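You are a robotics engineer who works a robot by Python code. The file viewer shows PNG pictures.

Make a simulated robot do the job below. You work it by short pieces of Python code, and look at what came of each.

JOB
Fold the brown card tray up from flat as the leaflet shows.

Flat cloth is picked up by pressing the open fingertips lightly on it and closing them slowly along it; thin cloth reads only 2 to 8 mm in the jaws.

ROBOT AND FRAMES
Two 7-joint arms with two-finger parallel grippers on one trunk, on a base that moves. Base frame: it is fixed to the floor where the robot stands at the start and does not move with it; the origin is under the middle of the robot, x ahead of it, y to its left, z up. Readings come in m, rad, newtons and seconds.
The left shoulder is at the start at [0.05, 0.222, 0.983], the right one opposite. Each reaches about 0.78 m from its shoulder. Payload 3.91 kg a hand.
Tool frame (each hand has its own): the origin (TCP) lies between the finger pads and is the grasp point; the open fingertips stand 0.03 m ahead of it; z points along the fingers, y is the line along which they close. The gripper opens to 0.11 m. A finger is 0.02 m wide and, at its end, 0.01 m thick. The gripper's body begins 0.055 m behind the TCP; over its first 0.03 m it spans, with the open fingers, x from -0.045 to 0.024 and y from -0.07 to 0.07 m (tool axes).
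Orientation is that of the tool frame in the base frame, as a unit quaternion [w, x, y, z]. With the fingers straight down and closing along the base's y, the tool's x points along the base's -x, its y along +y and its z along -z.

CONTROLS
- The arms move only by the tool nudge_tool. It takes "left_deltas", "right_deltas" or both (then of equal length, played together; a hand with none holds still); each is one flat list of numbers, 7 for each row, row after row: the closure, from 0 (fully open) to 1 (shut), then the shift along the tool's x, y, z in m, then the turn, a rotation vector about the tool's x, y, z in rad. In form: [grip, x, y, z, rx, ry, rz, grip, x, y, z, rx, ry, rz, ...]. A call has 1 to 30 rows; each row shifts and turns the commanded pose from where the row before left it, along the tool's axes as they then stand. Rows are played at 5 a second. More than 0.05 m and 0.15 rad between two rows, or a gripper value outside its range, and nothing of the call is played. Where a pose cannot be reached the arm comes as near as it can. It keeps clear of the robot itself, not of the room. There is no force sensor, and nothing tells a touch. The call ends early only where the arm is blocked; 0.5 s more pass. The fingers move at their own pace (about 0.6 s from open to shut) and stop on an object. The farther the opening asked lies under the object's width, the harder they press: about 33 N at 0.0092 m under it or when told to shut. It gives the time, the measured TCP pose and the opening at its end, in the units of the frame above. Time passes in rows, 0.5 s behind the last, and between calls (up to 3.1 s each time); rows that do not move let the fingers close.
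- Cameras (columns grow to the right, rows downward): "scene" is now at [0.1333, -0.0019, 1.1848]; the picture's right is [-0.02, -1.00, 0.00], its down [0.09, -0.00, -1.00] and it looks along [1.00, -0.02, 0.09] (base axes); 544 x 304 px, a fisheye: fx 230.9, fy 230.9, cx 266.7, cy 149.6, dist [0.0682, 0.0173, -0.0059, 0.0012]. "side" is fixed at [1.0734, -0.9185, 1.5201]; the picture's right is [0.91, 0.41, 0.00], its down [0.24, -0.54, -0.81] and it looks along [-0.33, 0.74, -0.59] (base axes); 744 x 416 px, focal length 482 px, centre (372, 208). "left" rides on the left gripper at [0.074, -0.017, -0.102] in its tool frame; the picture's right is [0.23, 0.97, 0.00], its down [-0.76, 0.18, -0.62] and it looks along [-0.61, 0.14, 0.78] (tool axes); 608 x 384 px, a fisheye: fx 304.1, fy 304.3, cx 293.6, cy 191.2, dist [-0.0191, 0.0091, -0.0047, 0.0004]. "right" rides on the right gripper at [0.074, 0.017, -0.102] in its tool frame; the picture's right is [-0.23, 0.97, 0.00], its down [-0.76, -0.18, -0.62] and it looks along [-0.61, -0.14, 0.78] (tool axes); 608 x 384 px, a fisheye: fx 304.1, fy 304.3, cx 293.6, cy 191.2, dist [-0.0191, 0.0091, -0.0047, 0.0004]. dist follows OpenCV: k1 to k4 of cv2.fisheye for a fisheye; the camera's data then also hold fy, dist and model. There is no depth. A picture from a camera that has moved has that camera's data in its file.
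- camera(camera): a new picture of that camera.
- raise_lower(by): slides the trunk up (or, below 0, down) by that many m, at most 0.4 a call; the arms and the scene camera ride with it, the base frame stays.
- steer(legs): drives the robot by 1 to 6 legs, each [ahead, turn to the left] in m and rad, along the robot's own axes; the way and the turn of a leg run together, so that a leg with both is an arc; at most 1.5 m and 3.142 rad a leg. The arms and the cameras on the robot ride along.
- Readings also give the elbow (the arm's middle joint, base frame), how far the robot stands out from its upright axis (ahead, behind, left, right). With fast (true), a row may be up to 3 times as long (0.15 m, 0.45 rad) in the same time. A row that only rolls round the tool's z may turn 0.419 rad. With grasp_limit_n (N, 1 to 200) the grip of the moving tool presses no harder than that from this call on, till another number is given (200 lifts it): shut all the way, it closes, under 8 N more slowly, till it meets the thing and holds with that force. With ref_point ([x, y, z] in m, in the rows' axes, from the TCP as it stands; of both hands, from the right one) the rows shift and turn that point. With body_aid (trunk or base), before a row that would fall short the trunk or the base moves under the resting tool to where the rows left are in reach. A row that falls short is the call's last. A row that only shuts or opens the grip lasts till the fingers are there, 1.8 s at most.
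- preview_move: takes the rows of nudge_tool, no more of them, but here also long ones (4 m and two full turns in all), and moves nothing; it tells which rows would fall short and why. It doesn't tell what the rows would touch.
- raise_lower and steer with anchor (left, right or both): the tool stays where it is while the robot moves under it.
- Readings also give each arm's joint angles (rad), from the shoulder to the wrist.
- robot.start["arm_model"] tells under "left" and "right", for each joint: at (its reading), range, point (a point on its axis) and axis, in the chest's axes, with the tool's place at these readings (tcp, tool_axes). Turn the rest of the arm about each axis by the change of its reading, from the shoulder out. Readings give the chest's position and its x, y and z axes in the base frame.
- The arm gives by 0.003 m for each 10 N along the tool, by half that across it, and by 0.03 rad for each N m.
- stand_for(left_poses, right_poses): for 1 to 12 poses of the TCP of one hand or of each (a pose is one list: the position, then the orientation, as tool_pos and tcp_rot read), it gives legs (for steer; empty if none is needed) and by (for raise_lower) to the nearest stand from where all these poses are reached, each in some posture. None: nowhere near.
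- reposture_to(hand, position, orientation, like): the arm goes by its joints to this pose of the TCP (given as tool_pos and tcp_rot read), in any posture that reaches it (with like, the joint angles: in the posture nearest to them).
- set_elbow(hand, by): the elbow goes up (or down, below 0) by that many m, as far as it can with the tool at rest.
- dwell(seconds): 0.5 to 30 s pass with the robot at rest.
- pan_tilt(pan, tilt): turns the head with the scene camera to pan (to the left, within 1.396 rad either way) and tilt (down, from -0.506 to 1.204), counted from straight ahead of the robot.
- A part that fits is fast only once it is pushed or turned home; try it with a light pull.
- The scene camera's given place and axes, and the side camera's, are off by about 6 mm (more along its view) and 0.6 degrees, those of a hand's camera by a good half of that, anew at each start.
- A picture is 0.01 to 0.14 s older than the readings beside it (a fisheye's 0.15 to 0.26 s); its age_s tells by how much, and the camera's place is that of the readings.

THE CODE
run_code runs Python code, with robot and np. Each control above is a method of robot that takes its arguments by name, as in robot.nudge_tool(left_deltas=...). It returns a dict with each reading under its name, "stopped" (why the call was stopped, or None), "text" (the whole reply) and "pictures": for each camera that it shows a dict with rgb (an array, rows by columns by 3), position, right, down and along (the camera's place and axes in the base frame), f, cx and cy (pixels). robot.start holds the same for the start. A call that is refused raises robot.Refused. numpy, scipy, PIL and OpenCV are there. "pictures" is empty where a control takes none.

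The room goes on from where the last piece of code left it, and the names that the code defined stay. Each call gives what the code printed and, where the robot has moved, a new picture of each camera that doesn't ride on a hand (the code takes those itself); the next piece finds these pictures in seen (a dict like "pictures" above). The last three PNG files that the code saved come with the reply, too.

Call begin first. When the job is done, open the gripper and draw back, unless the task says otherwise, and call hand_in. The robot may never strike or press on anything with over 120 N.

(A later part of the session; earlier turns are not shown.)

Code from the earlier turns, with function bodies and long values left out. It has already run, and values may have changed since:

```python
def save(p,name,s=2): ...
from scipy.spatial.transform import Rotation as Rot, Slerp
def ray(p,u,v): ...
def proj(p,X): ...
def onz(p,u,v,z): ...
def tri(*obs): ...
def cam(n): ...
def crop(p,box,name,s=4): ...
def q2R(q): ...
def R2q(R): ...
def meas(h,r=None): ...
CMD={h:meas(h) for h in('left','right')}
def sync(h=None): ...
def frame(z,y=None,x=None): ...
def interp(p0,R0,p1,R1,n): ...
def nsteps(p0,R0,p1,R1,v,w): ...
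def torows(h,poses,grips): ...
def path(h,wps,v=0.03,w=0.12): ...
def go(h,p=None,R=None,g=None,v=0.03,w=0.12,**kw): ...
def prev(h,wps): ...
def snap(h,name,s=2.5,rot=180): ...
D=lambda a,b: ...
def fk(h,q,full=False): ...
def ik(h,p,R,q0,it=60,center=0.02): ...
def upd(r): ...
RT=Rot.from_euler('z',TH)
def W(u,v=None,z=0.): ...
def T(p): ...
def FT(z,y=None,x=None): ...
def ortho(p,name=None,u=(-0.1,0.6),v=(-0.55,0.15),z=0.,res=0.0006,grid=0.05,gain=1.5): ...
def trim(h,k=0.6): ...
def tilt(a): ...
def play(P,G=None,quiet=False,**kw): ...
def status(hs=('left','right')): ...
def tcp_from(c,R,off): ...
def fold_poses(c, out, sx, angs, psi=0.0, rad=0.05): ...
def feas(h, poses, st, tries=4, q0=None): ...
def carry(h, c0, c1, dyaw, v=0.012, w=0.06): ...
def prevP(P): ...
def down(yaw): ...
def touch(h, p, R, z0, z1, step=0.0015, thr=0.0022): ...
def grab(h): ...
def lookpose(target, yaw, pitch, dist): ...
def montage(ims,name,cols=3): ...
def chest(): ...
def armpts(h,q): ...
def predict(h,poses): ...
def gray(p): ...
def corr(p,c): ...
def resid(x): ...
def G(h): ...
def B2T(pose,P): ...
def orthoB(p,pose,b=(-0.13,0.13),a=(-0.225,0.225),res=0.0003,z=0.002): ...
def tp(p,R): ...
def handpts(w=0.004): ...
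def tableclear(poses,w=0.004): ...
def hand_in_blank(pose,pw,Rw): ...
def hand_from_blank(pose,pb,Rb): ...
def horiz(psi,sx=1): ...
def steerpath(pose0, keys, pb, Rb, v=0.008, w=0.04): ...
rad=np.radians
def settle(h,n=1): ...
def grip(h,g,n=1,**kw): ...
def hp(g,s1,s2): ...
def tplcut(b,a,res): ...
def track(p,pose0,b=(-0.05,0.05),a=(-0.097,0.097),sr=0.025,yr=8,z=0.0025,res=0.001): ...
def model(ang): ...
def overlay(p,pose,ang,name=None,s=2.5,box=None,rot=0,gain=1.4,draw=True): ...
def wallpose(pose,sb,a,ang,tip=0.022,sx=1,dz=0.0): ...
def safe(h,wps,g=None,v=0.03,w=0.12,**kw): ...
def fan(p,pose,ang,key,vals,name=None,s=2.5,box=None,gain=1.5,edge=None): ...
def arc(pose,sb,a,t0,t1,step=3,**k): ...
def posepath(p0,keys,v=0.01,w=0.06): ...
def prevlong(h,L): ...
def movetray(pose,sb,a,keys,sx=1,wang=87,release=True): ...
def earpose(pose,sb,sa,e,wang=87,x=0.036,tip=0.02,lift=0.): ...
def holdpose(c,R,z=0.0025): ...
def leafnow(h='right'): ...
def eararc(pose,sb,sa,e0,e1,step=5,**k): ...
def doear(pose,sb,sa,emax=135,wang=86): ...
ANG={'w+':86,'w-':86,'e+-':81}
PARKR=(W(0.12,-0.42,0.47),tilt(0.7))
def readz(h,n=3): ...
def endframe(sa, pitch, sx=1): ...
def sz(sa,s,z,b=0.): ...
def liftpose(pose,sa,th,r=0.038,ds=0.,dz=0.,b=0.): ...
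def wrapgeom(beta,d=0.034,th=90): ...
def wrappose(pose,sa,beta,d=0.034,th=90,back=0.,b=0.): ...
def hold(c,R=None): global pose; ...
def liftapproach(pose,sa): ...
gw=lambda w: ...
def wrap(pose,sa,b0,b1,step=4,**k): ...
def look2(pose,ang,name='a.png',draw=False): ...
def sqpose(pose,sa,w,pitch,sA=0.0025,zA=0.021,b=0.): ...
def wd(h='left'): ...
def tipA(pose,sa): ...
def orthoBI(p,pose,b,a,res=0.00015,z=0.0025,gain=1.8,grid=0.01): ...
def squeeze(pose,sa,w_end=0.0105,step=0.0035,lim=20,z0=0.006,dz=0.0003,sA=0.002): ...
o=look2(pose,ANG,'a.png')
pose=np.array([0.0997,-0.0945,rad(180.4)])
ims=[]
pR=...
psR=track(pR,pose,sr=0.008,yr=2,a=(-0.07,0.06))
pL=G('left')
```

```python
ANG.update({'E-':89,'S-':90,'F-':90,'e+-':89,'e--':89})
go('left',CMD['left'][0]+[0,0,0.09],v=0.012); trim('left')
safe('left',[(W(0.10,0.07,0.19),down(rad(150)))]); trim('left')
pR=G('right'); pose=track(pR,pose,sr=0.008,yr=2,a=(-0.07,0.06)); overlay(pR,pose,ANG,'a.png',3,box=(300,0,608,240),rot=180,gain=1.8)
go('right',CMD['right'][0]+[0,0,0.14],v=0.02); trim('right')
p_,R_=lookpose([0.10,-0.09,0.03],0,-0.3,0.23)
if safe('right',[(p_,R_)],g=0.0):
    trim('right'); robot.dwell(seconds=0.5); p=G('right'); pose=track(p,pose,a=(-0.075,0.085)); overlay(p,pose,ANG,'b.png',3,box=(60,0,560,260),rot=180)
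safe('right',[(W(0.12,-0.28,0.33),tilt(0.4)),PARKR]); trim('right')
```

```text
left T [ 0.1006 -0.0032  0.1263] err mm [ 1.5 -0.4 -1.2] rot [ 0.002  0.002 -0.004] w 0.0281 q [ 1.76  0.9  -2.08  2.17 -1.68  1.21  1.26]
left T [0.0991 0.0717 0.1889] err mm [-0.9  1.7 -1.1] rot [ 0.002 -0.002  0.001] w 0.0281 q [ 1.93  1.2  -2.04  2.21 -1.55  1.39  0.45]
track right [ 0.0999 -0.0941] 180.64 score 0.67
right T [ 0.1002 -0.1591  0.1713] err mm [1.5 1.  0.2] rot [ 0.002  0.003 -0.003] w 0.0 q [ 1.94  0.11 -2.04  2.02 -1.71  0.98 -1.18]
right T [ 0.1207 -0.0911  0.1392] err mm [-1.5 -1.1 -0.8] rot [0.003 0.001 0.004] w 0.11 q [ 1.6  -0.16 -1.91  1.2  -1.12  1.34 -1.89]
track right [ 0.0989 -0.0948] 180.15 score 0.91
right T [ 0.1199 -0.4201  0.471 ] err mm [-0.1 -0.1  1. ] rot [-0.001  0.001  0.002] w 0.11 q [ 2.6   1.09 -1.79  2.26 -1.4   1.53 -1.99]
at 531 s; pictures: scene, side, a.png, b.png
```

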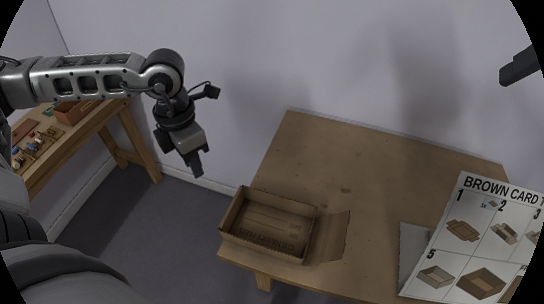

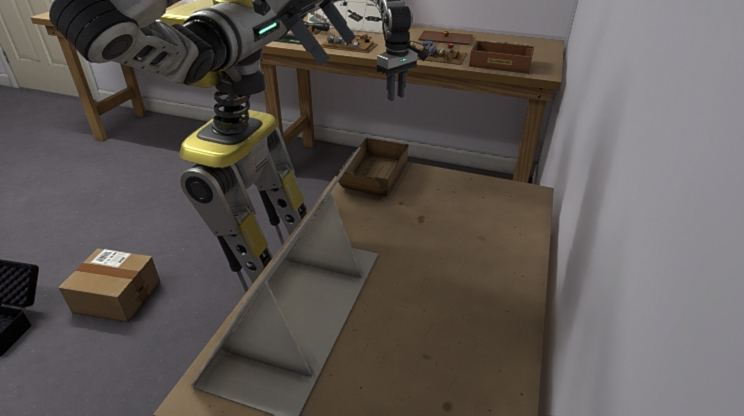

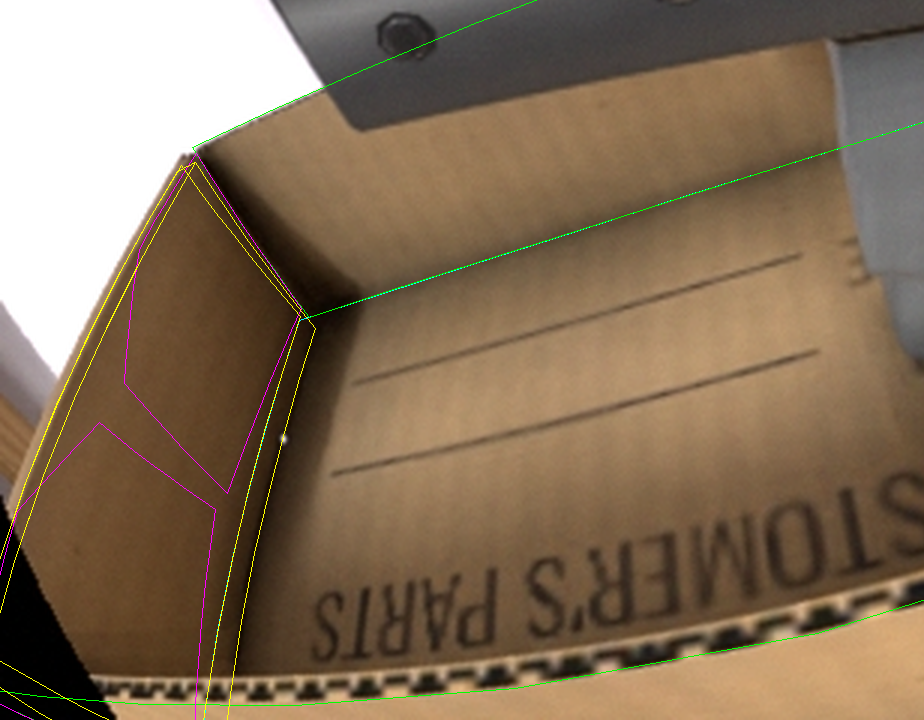

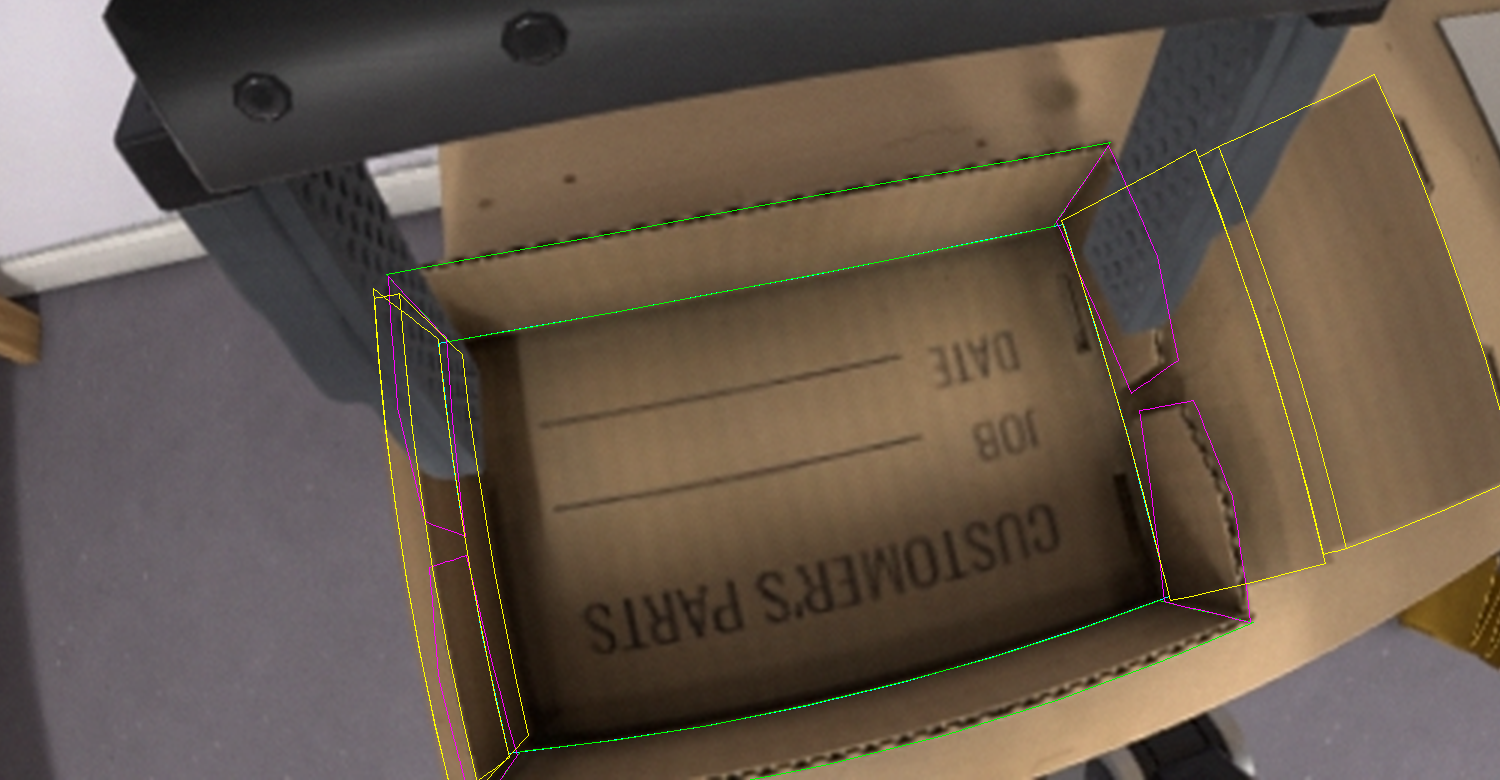

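```python
ANG.update({'w+':86,'w-':87})
safe('left',[(W(0.09,-0.07,0.18),down(rad(100)))]); trim('left')
ps=movetray(pose,1,0.0,[(0.14,-0.14,rad(210)),(0.16,-0.16,rad(270)),(0.14,-0.14,rad(330)),(0.10,-0.105,rad(360))],sx=-1,wang=87)
if ps is not None:
    pose=ps-[0,0,2*np.pi]
    safe('left',[(W(0.15,-0.06,0.20),down(rad(230))),(W(0.10,0.13,0.19),down(rad(170)))],g=1.0); trim('left')
    safe('right',[(W(0.12,-0.28,0.33),tilt(0.4))],g=1.0); trim('right')
    hold((0.106,pose[1]-0.052))
    o=look2(pose,ANG,'a.png',draw=True)
```

```text
left T [ 0.0918 -0.0696  0.179 ] err mm [ 1.8  0.4 -1. ] rot [-0.     0.003  0.003] w 0.0281 q [ 1.83  0.7  -1.98  2.19 -1.54  1.26  0.05]
every row is in reach {'leaf': np.float64(0.181), 'table': np.float64(0.245), 'err': np.float64(0.0002), 'margin': np.float64(0.2), 'q': array([ 0.95,  0.48, -1.28,  1.67, -2.07,  1.62,  2.68])}
left T [ 0.0347 -0.0957  0.0563] err mm [-0.2 -0.7  0.6] rot [-0.003 -0.006 -0.001] w 0.0023 q [ 1.52  0.52 -2.17  2.23 -2.08  1.13  0.28]
left T [ 0.1636 -0.1066  0.0577] err mm [-0.4 -1.6  1. ] rot [ 0.003 -0.01   0.   ] w 0.0022 q [ 1.3   0.5  -1.74  1.68 -1.81  1.32  2.8 ]
track left [ 0.1001 -0.1066] 359.76 score 0.6
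left T [0.0995 0.1318 0.191 ] err mm [-0.5  1.8  1. ] rot [-0.002 -0.004 -0.006] w 0.0 q [ 1.54  1.39 -1.61  2.14 -1.62  1.51  0.57]
right T [ 0.1185 -0.28    0.3301] err mm [-1.5  0.   0.1] rot [-0.004 -0.001 -0.004] w 0.0574 q [ 2.3   0.54 -1.89  2.22 -1.44  1.29 -1.52]
right T [ 0.1011 -0.1629  0.176 ] err mm [ 2.5 -0.3  0.9] rot [0.005 0.002 0.008] w 0.0002 q [ 1.9   0.13 -2.02  2.03 -1.75  1.01 -1.18]
track right [ 0.0999 -0.1057] -0.13 score 0.44
[(np.float64(2.0), np.float64(1.1)), (np.float64(0.5), np.float64(0.8)), (np.float64(-1.0), np.float64(0.3)), (np.float64(-2.5), np.float64(-0.4)), (np.float64(-4.0), np.float64(-0.6)), (np.float64(-5.5), np.float64(-0.8))] (np.float64(0.141), 8, array([ 0.102 , -0.3986,  0.4056]))
track right [ 0.0989 -0.1065] -0.05 score 0.43
at 566 s; pictures: scene, side, a.png
```

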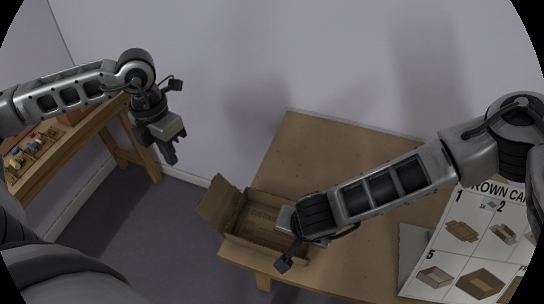

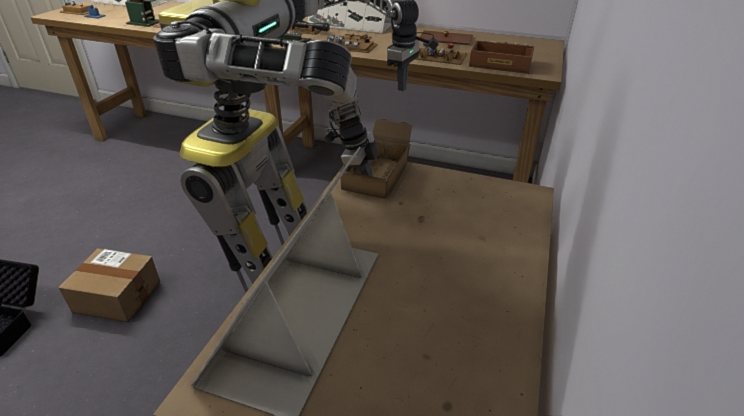

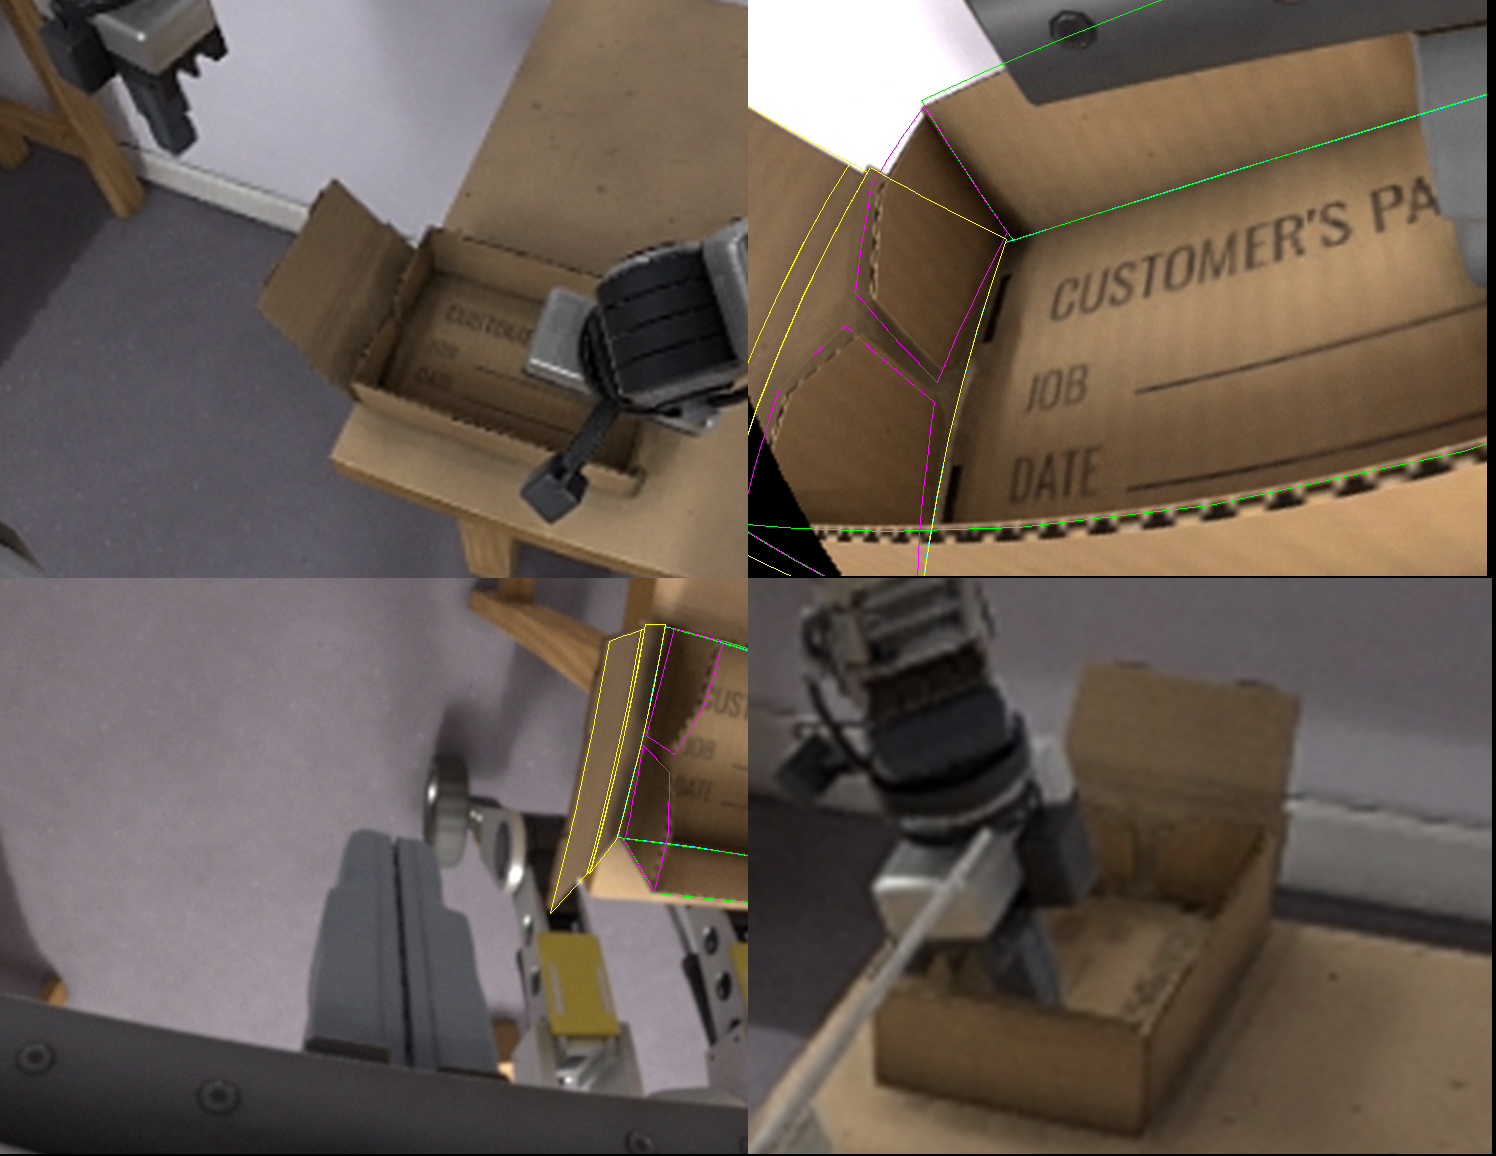

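```python
pose=np.array([0.0997,-0.1062,rad(-0.1)])
p1,R1=liftpose(pose,1,52,ds=0.055)
wps=[(p1+RT.apply([0,0.02,0.13]),RT*Rot.from_euler('x',-0.8)*RT.inv()*down(rad(175))),(p1+[0,0,0.07],R1),(p1,R1),liftpose(pose,1,52,ds=0.008)]
if safe('left',wps,g=1.0):
    settle('left')
    play({'left':[liftpose(pose,1,t) for t in range(51,91,3)]})
    (p0,R0),w0=wrappose(pose,1,0)
    Lw,Gw=wrap(pose,1,0,180,step=10); t=prevP({'left':[(p0,R0)]+Lw}); print(t)
    if t.startswith('every'):
        L=interp(*CMD['left'],p0,R0,12); play({'left':L},{'left':list(np.linspace(1,gw(w0),13)[1:])})
        L,Gs=wrap(pose,1,0,100); play({'left':L},{'left':Gs})
        o=look2(pose,{**ANG,'E+':90,'S+':50,'F+':50},'a.png',draw=True)
```

```text
left T [0.1001 0.0532 0.0234] err mm [ 0.1 -2.5  2.5] rot [0.001 0.    0.001] w 0.0 q [ 0.79  0.92 -1.81  1.02  0.14  1.49 -0.99]
left T [0.1004 0.028  0.0288] err mm [ 0.4  3.2 -1.7] rot [ 0.001  0.    -0.002] w 0.0 q [ 0.8   0.94 -1.8   1.14  0.13  1.38 -0.98]
every row is in reach
left T [0.0981 0.0265 0.0557] err mm [-1.8  1.7 -1.8] rot [-0.001  0.001 -0.001] w 0.0744 q [ 0.84  1.02 -1.79  1.27  0.12  1.33 -0.94]
left T [ 0.1009 -0.0046  0.0601] err mm [ 1.   2.2 -0.4] rot [-0.003  0.001 -0.001] w 0.0548 q [ 1.5   1.12 -2.21  1.92 -0.98  0.53  0.2 ]
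at 582 s; pictures: scene, side, a.png
```

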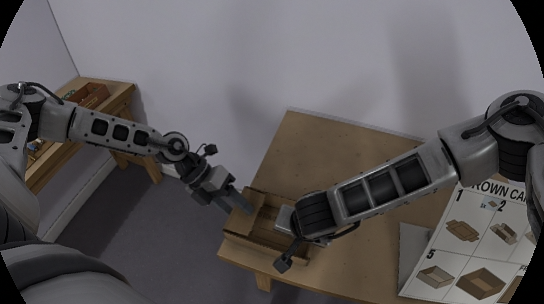

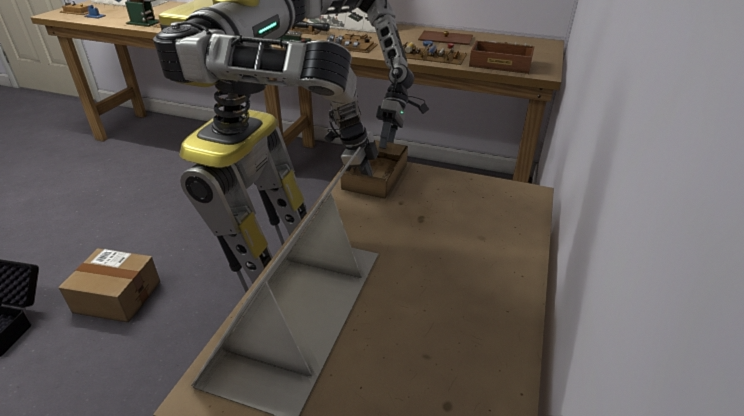

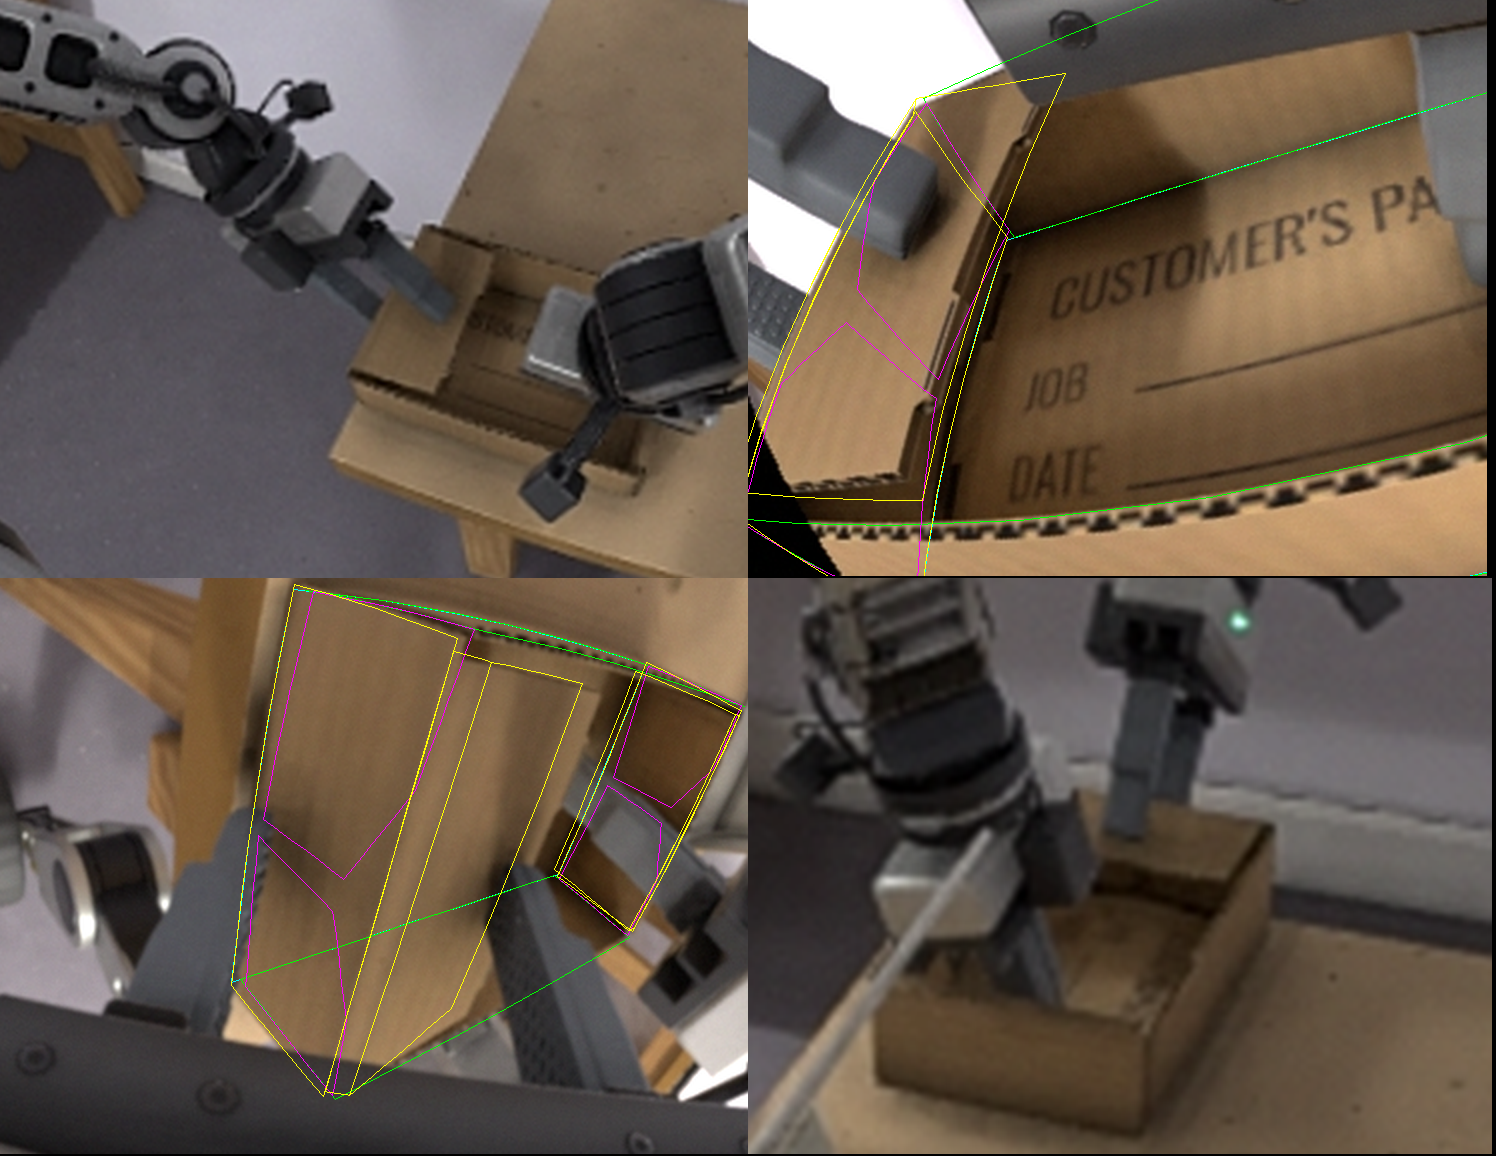

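```python
trim('left',0.4)
L,Gs=wrap(pose,1,100,157,step=3.5); play({'left':L},{'left':Gs},grasp_limit_n=20)
w1=wrappose(pose,1,157)[1]; L=[];Gs=[]
for s in np.linspace(0,1,13)[1:]:
    w=w1+(0.0315-w1)*s; L.append(sqpose(pose,1,w,78.5+11.5*min(1,s*1.3),sA=0.002,zA=0.02+(0.0065-0.02)*s)); Gs.append(gw(w))
play({'left':L},{'left':Gs}); print(tipA(pose,1))
ps=track(G('right'),pose,sr=0.008,yr=2,a=(-0.04,0.06))
squeeze(pose,1,step=0.0045,z0=0.0065,dz=0.0002,sA=0.0015)
o=look2(pose,ANG,'a.png')
```

```text
left T [ 0.0993 -0.0131  0.0518] err mm [-0.6 -1.4 -0.1] rot [-0.001 -0.008 -0.   ] w 0.026 q [ 1.61  0.91 -2.22  2.07 -1.78  0.84  1.18]
left T [ 0.0987 -0.022   0.034 ] err mm [-1.1 -0.5 -2.5] rot [0.002 0.002 0.001] w 0.0317 q [ 1.59  0.74 -2.21  2.04 -1.87  1.02  1.38]
(np.float64(1.7), np.float64(4.0))
track right [ 0.099  -0.1054] 0.06 score 0.68
w 0.0317 -> 0.0283 tipA (np.float64(2.6), np.float64(5.8)) err [-2.   0.5 -0.7]
w 0.0283 -> 0.0264 tipA (np.float64(1.8), np.float64(5.0)) err [-0.4 -0.6 -1.5]
w 0.0264 -> 0.0256 tipA (np.float64(1.6), np.float64(4.2)) err [-0.5 -1.6 -2.6]
w 0.0256 -> 0.0225 tipA (np.float64(2.0), np.float64(5.2)) err [ 1.2  0.1 -1.8]
w 0.0225 -> 0.0214 tipA (np.float64(2.6), np.float64(7.0)) err [-0.5 -0.2 -0.2]
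w 0.0214 -> 0.0199 tipA (np.float64(2.6), np.float64(6.9)) err [-0.7 -0.2 -0.5]
w 0.0199 -> 0.0182 tipA (np.float64(1.9), np.float64(6.1)) err [-0.1 -0.7 -1.5]
w 0.0182 -> 0.0165 tipA (np.float64(2.0), np.float64(5.9)) err [-0.9 -0.8 -2. ]
w 0.0165 -> 0.0146 tipA (np.float64(2.3), np.float64(5.2)) err [-0.6 -0.3 -2.8]
at 596 s; pictures: scene, side, a.png
```

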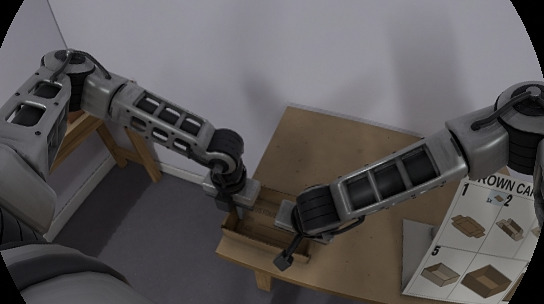

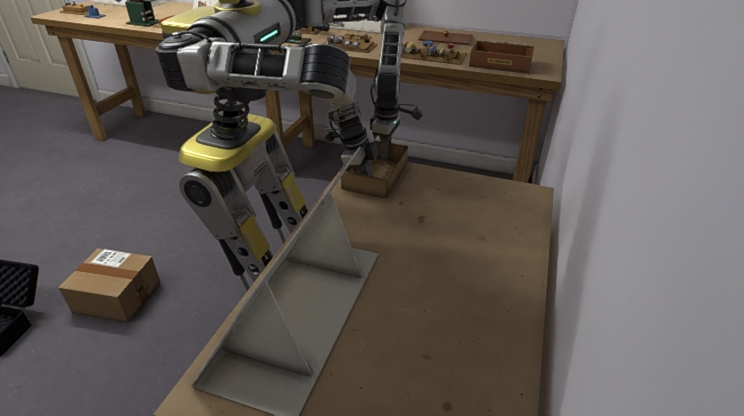

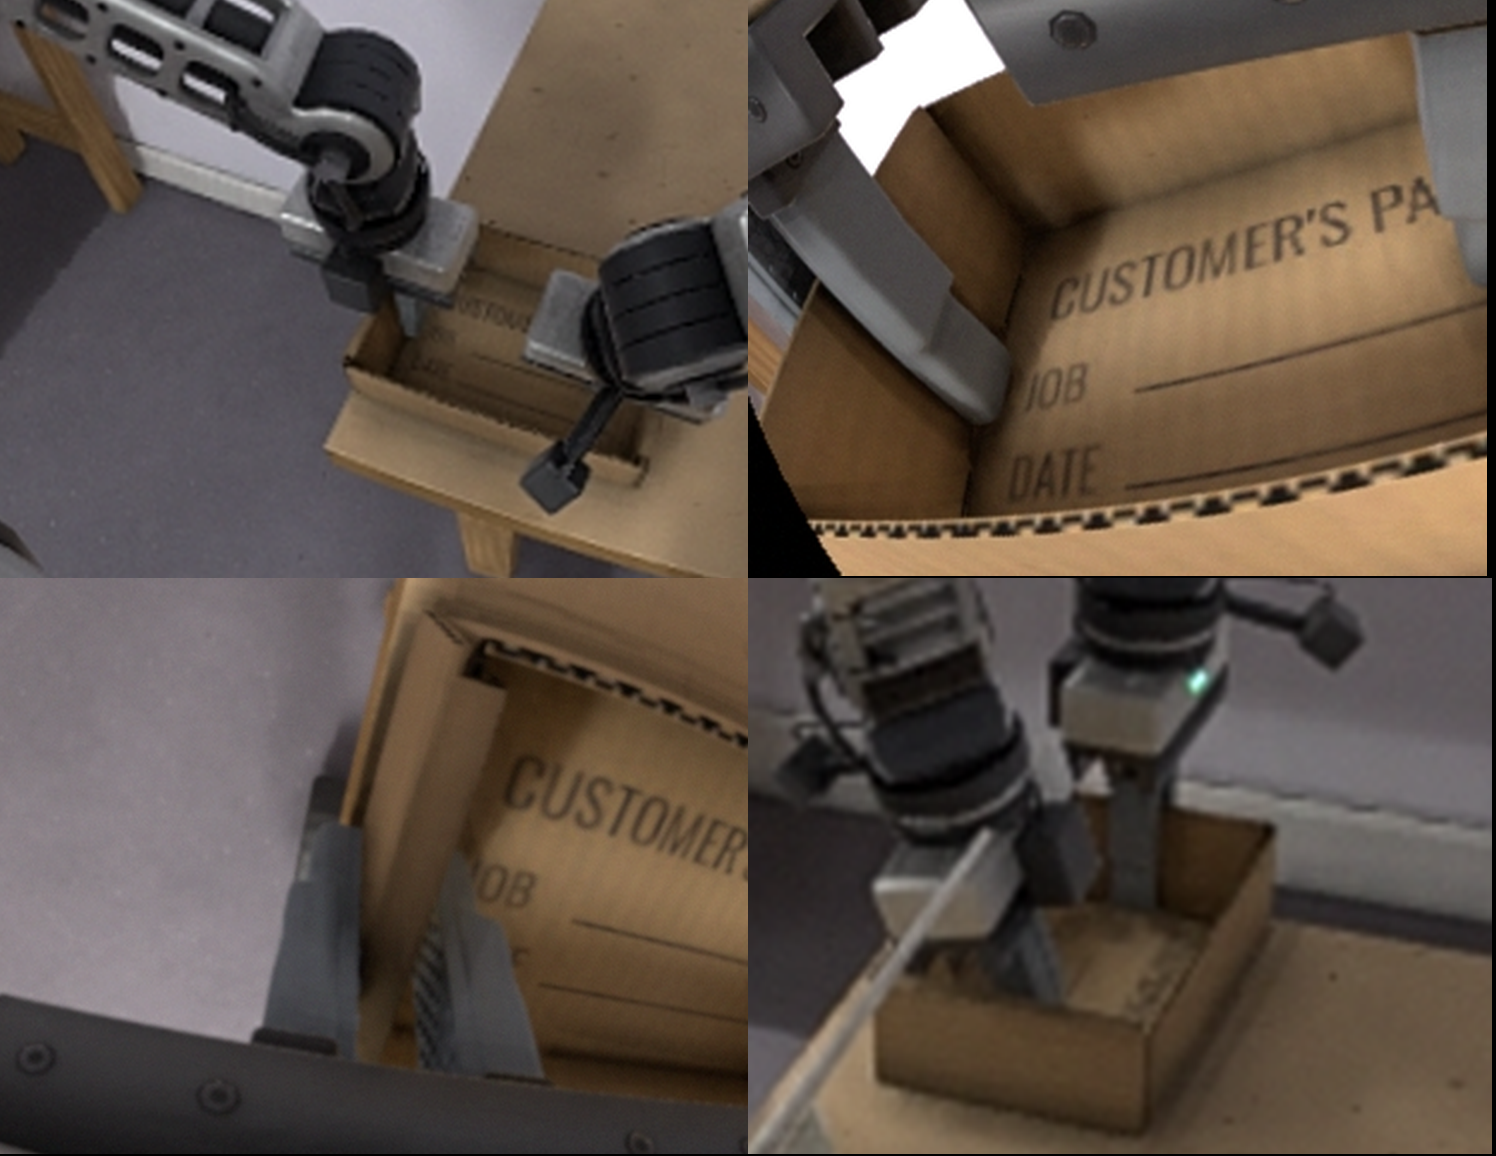

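```python
for wt in(0.0105,0.007,0.004):
    play({'left':[sqpose(pose,1,max(wt+0.002,0.009),90,sA=0.0015,zA=0.008)]*2},{'left':gw(wt)},grasp_limit_n=20); print(wt,wd(),tipA(pose,1))
    if wd()<0.009: break
ims=[overlay(G('right'),pose,ANG,s=3,box=(420,0,608,240),rot=180,draw=False,gain=2.0)]
for wt in(0.0125,0.017,0.028):
    play({'left':[sqpose(pose,1,wt,90,sA=0.002+(wt-0.0125)*0.4,zA=0.008)]*2},{'left':gw(wt)}); pR=G('right')
    if wt!=0.017: ims.append(overlay(pR,pose,ANG,s=3,box=(420,0,608,240),rot=180,draw=False,gain=2.0))
montage(ims,'a.png',3)
psR=track(pR,pose,sr=0.008,yr=2,a=(-0.04,0.07)); pL=G('left')
montage([orthoBI(pR,psR,(-0.05,0.07),(0.05,0.11)),overlay(pL,pose,ANG,s=3.3,box=(200,0,440,240),draw=False,gain=1.8)],'b.png',2)
```

```text
left T [ 0.0992 -0.0124  0.0352] err mm [-0.6  0.1 -2.8] rot [-0.008 -0.002 -0.001] w 0.014 q [ 1.59  0.78 -2.2   2.05 -1.87  1.02  1.34]
0.0105 0.014 (np.float64(2.1), np.float64(5.1))
left T [ 0.0992 -0.0094  0.0376] err mm [-0.7  1.3 -0.4] rot [-0.006 -0.    -0.001] w 0.0097 q [ 1.6   0.79 -2.2   2.05 -1.87  1.03  1.34]
0.007 0.0097 (np.float64(3.0), np.float64(7.6))
left T [ 0.0992 -0.0091  0.0376] err mm [-0.7  1.6 -0.4] rot [ 0.008  0.    -0.001] w 0.0089 q [ 1.6   0.78 -2.2   2.05 -1.87  1.03  1.34]
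0.004 0.0089 (np.float64(3.3), np.float64(7.6))
left T [ 0.0993 -0.0121  0.0361] err mm [-0.5 -0.1 -1.9] rot [ 0.    -0.004 -0.003] w 0.014 q [ 1.59  0.78 -2.2   2.06 -1.87  1.03  1.35]
left T [ 0.0987 -0.012   0.0366] err mm [-1.1  0.4 -1.4] rot [ 0.    -0.004 -0.001] w 0.017 q [ 1.59  0.78 -2.2   2.06 -1.88  1.03  1.35]
left T [ 0.0975 -0.0144  0.0365] err mm [-2.3 -0.9 -1.5] rot [ 0.008 -0.002 -0.003] w 0.0281 q [ 1.59  0.77 -2.19  2.06 -1.87  1.04  1.36]
track right [ 0.1003 -0.1052] 0.0 score 0.71
at 600 s; pictures: scene, side, a.png, b.png
```

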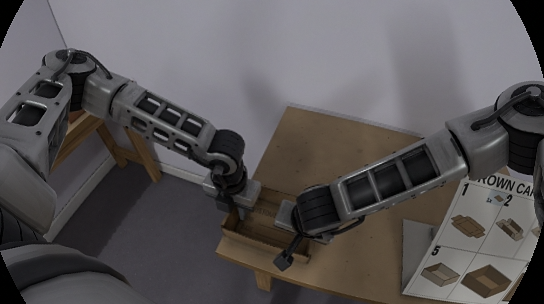

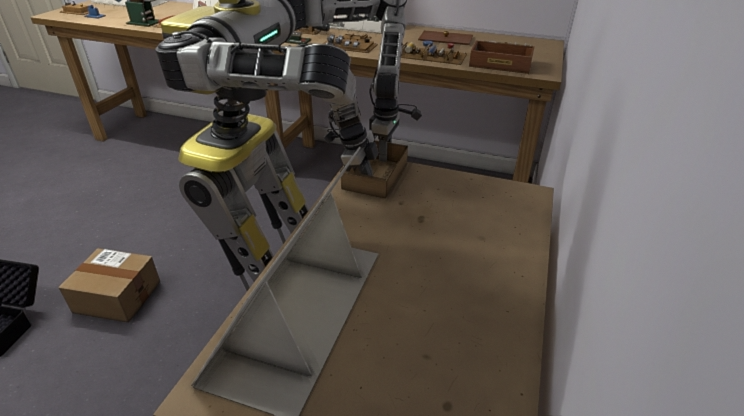

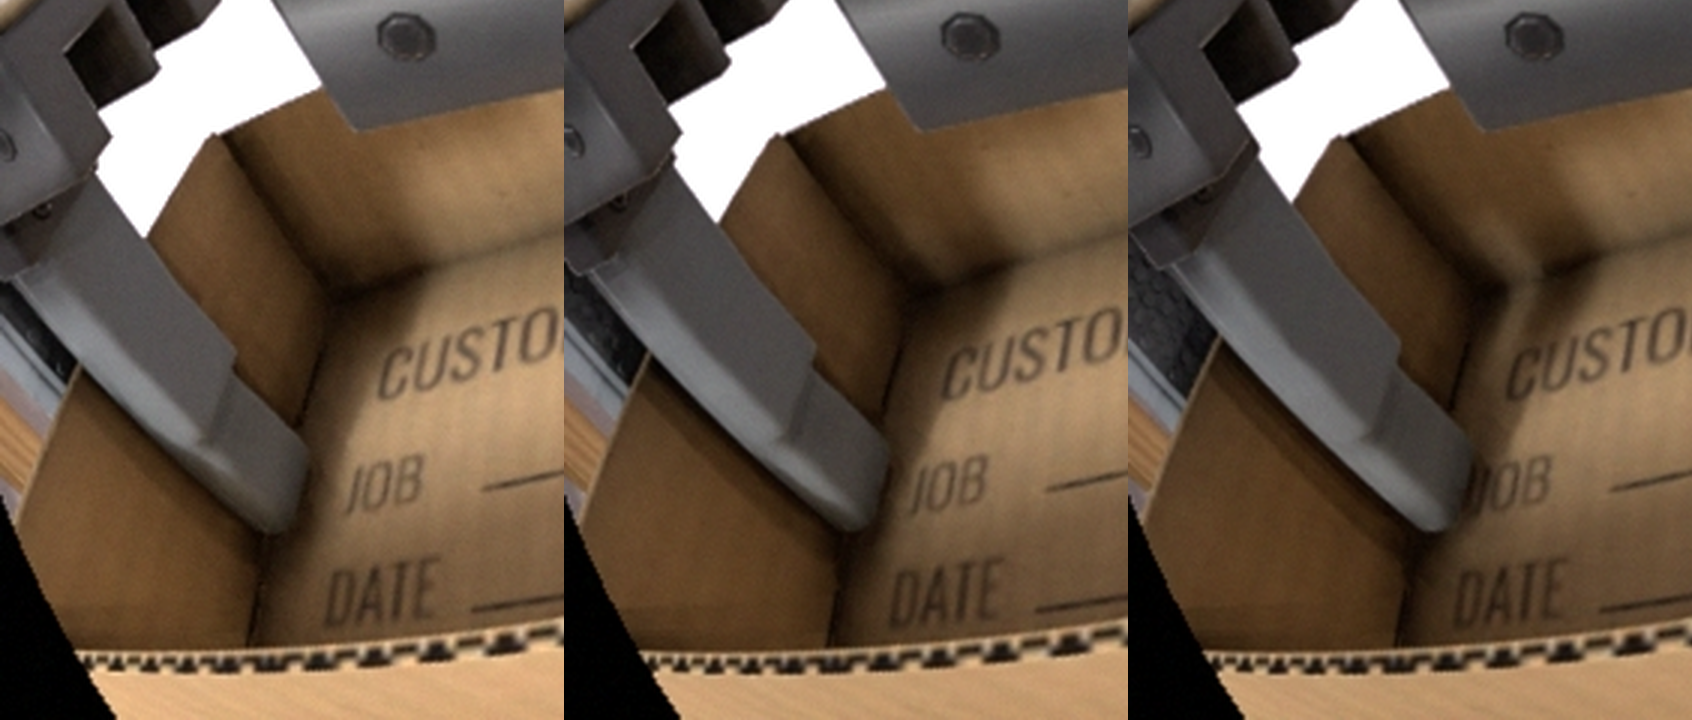

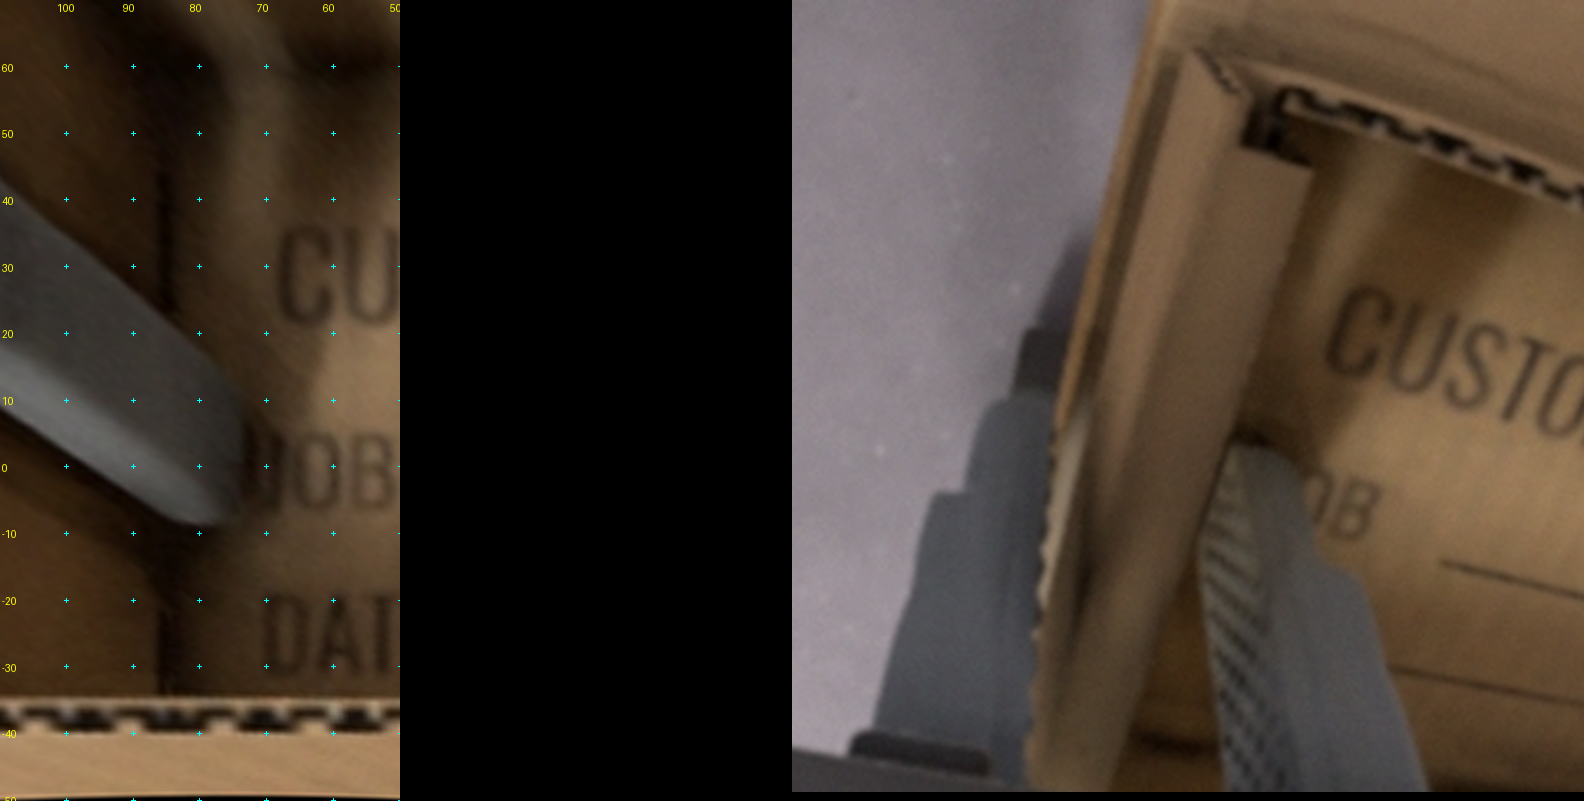

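```python
pose=np.array([0.1000,-0.1052,0.0])
trim('left',0.6)
for wt in(0.021,0.015,0.010,0.006,0.003):
    play({'left':[sqpose(pose,1,max(wt+0.001,0.009),90,sA=0.0015,zA=0.0085)]*2},{'left':gw(wt)},grasp_limit_n=22,quiet=True); print(wt,wd(),tipA(pose,1))
def flapview(sa,a=None):
    pR=G('right'); ps=track(pR,pose,sr=0.006,yr=1,a=(-0.04,0.065)); return orthoBI(pR,ps,(-0.045,0.07),(0.065,0.11),gain=2.6),pR
i1,q1=flapview(1)
for z in(0.007,0.0055):
    play({'left':[sqpose(pose,1,0.009,90,sA=0.0015,zA=z)]*2},{'left':gw(0.003)}); print(z,wd(),tipA(pose,1))
i2,q2=flapview(1)
montage([i1,i2]+[overlay(q,pose,ANG,s=3.2,box=(450,0,590,240),rot=180,draw=False,gain=2.2) for q in(q1,q2)],'a.png',4)
```

```text
0.021 0.0215 (np.float64(3.0), np.float64(6.4))
0.015 0.015 (np.float64(0.4), np.float64(6.8))
0.01 0.0115 (np.float64(0.7), np.float64(8.5))
0.006 0.009 (np.float64(1.1), np.float64(7.7))
0.003 0.0086 (np.float64(1.1), np.float64(7.8))
track right [ 0.101  -0.1047] -0.54 score 0.73
left T [ 0.1007 -0.0099  0.0373] err mm [ 0.7 -0.2  0.3] rot [ 0.     0.    -0.005] w 0.0086 q [ 1.6   0.79 -2.19  2.05 -1.86  1.03  1.33]
0.007 0.0086 (np.float64(1.1), np.float64(7.3))
left T [ 0.1007 -0.0099  0.0373] err mm [ 0.7 -0.2  1.8] rot [ 0.     0.    -0.005] w 0.0086 q [ 1.59  0.79 -2.19  2.05 -1.86  1.03  1.32]
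0.0055 0.0086 (np.float64(1.1), np.float64(7.3))
track right [ 0.1008 -0.1049] -0.28 score 0.73
at 605 s; pictures: scene, side, a.png
```

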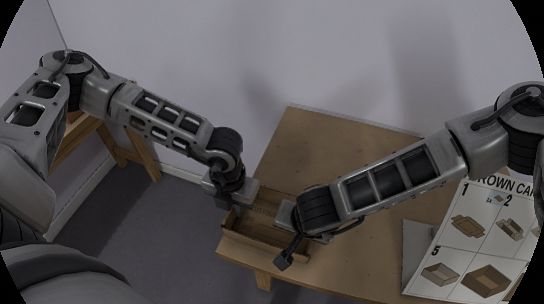

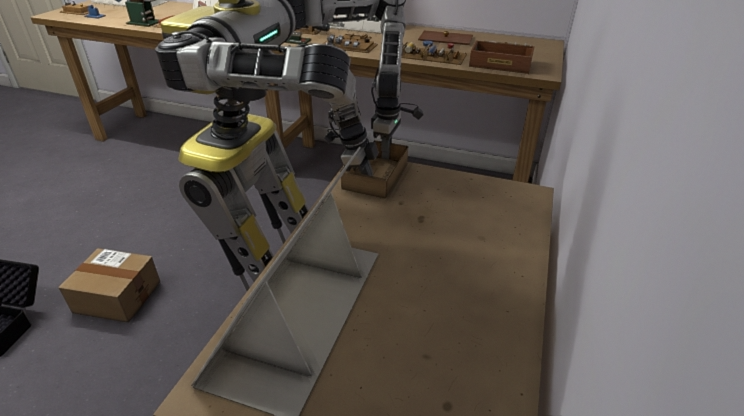

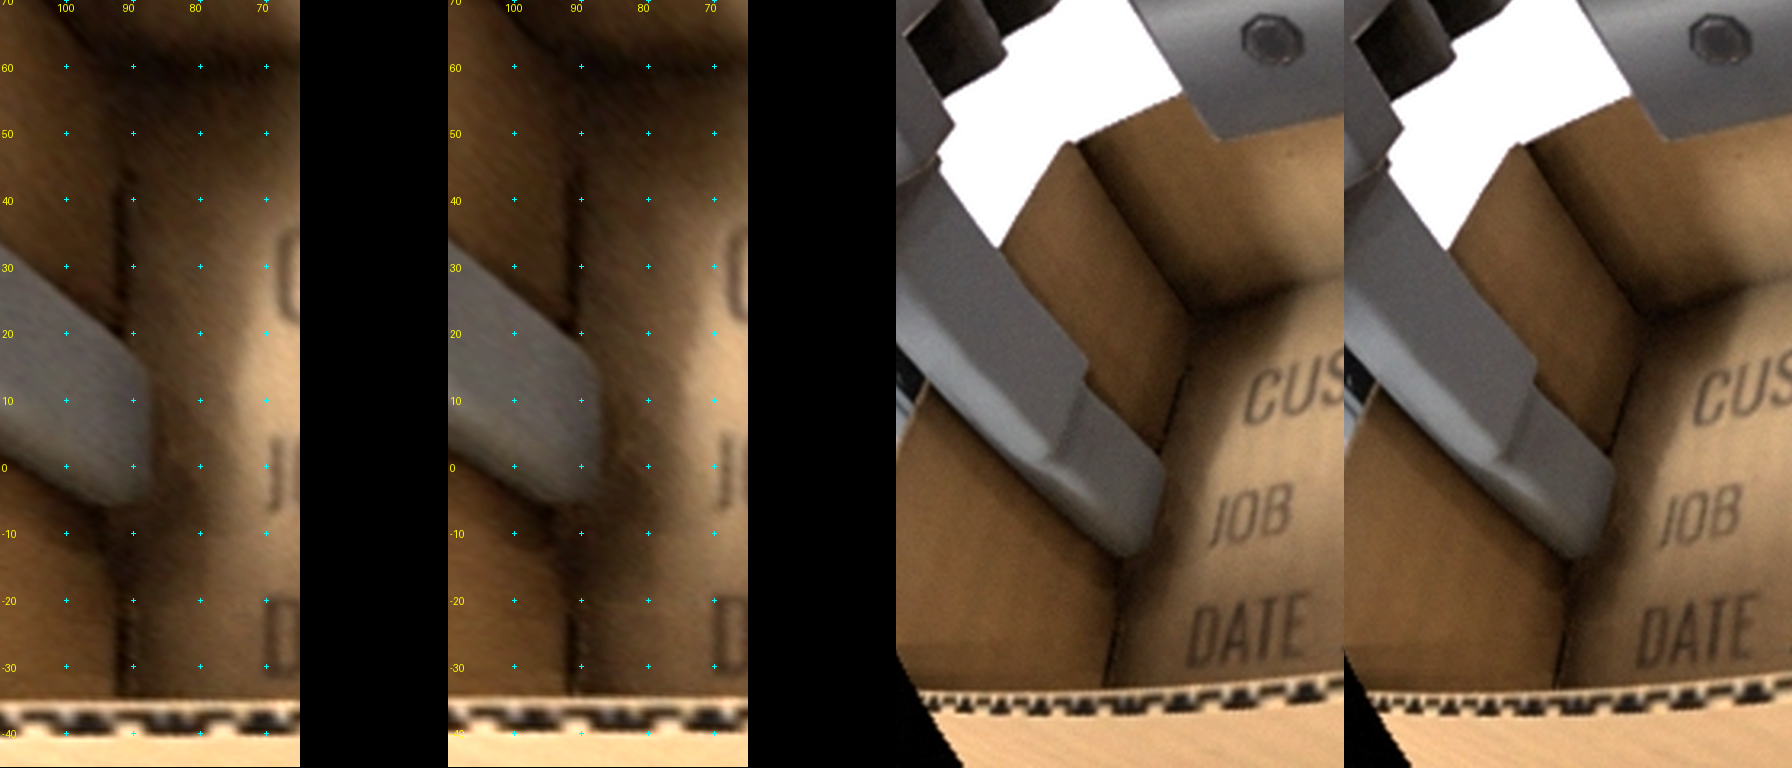

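```python
for lim in(10,6,4):
    play({'left':[sqpose(pose,1,0.009,90,sA=0.0015,zA=0.0045)]*3},{'left':gw(0.003)},grasp_limit_n=lim); print(lim,wd(),tipA(pose,1))
i1,q1=flapview(1)
for wt in(0.0105,0.014,0.018):
    play({'left':[sqpose(pose,1,0.009,90,sA=0.0015+(wt-0.009)*0.2,zA=0.005)]*2},{'left':gw(wt)},quiet=True); print(wt,wd(),tipA(pose,1))
play({'left':[sqpose(pose,1,0.028,90,sA=0.009,zA=0.007)]*2},{'left':gw(0.028)})
i2,q2=flapview(1)
montage([i1,i2]+[overlay(q,pose,ANG,s=3.2,box=(450,0,590,240),rot=180,draw=False,gain=2.2) for q in(q1,q2)],'a.png',4)
```

```text
left T [ 0.1007 -0.0099  0.0373] err mm [ 0.7 -0.2  2.8] rot [ 0.     0.    -0.005] w 0.0086 q [ 1.59  0.79 -2.19  2.05 -1.86  1.04  1.32]
10 0.0086 (np.float64(1.1), np.float64(7.3))
left T [ 0.1007 -0.0099  0.0373] err mm [ 0.7 -0.2  2.8] rot [ 0.     0.    -0.005] w 0.0086 q [ 1.59  0.79 -2.19  2.05 -1.86  1.04  1.32]
6 0.0086 (np.float64(1.1), np.float64(7.3))
left T [ 0.1007 -0.0099  0.0373] err mm [ 0.7 -0.2  2.8] rot [ 0.     0.    -0.005] w 0.0086 q [ 1.59  0.79 -2.19  2.05 -1.86  1.04  1.32]
4 0.0086 (np.float64(1.1), np.float64(7.3))
track right [ 0.1008 -0.1049] -0.3 score 0.74
0.0105 0.011 (np.float64(4.4), np.float64(4.7))
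0.014 0.0143 (np.float64(5.3), np.float64(6.1))
0.018 0.0181 (np.float64(7.4), np.float64(5.8))
left T [ 0.0999 -0.0109  0.0363] err mm [-0.1  0.8 -0.7] rot [0.    0.    0.001] w 0.0283 q [ 1.59  0.79 -2.18  2.05 -1.87  1.04  1.34]
track right [ 0.1007 -0.1048] -0.31 score 0.73
at 610 s; pictures: scene, side, a.png
```

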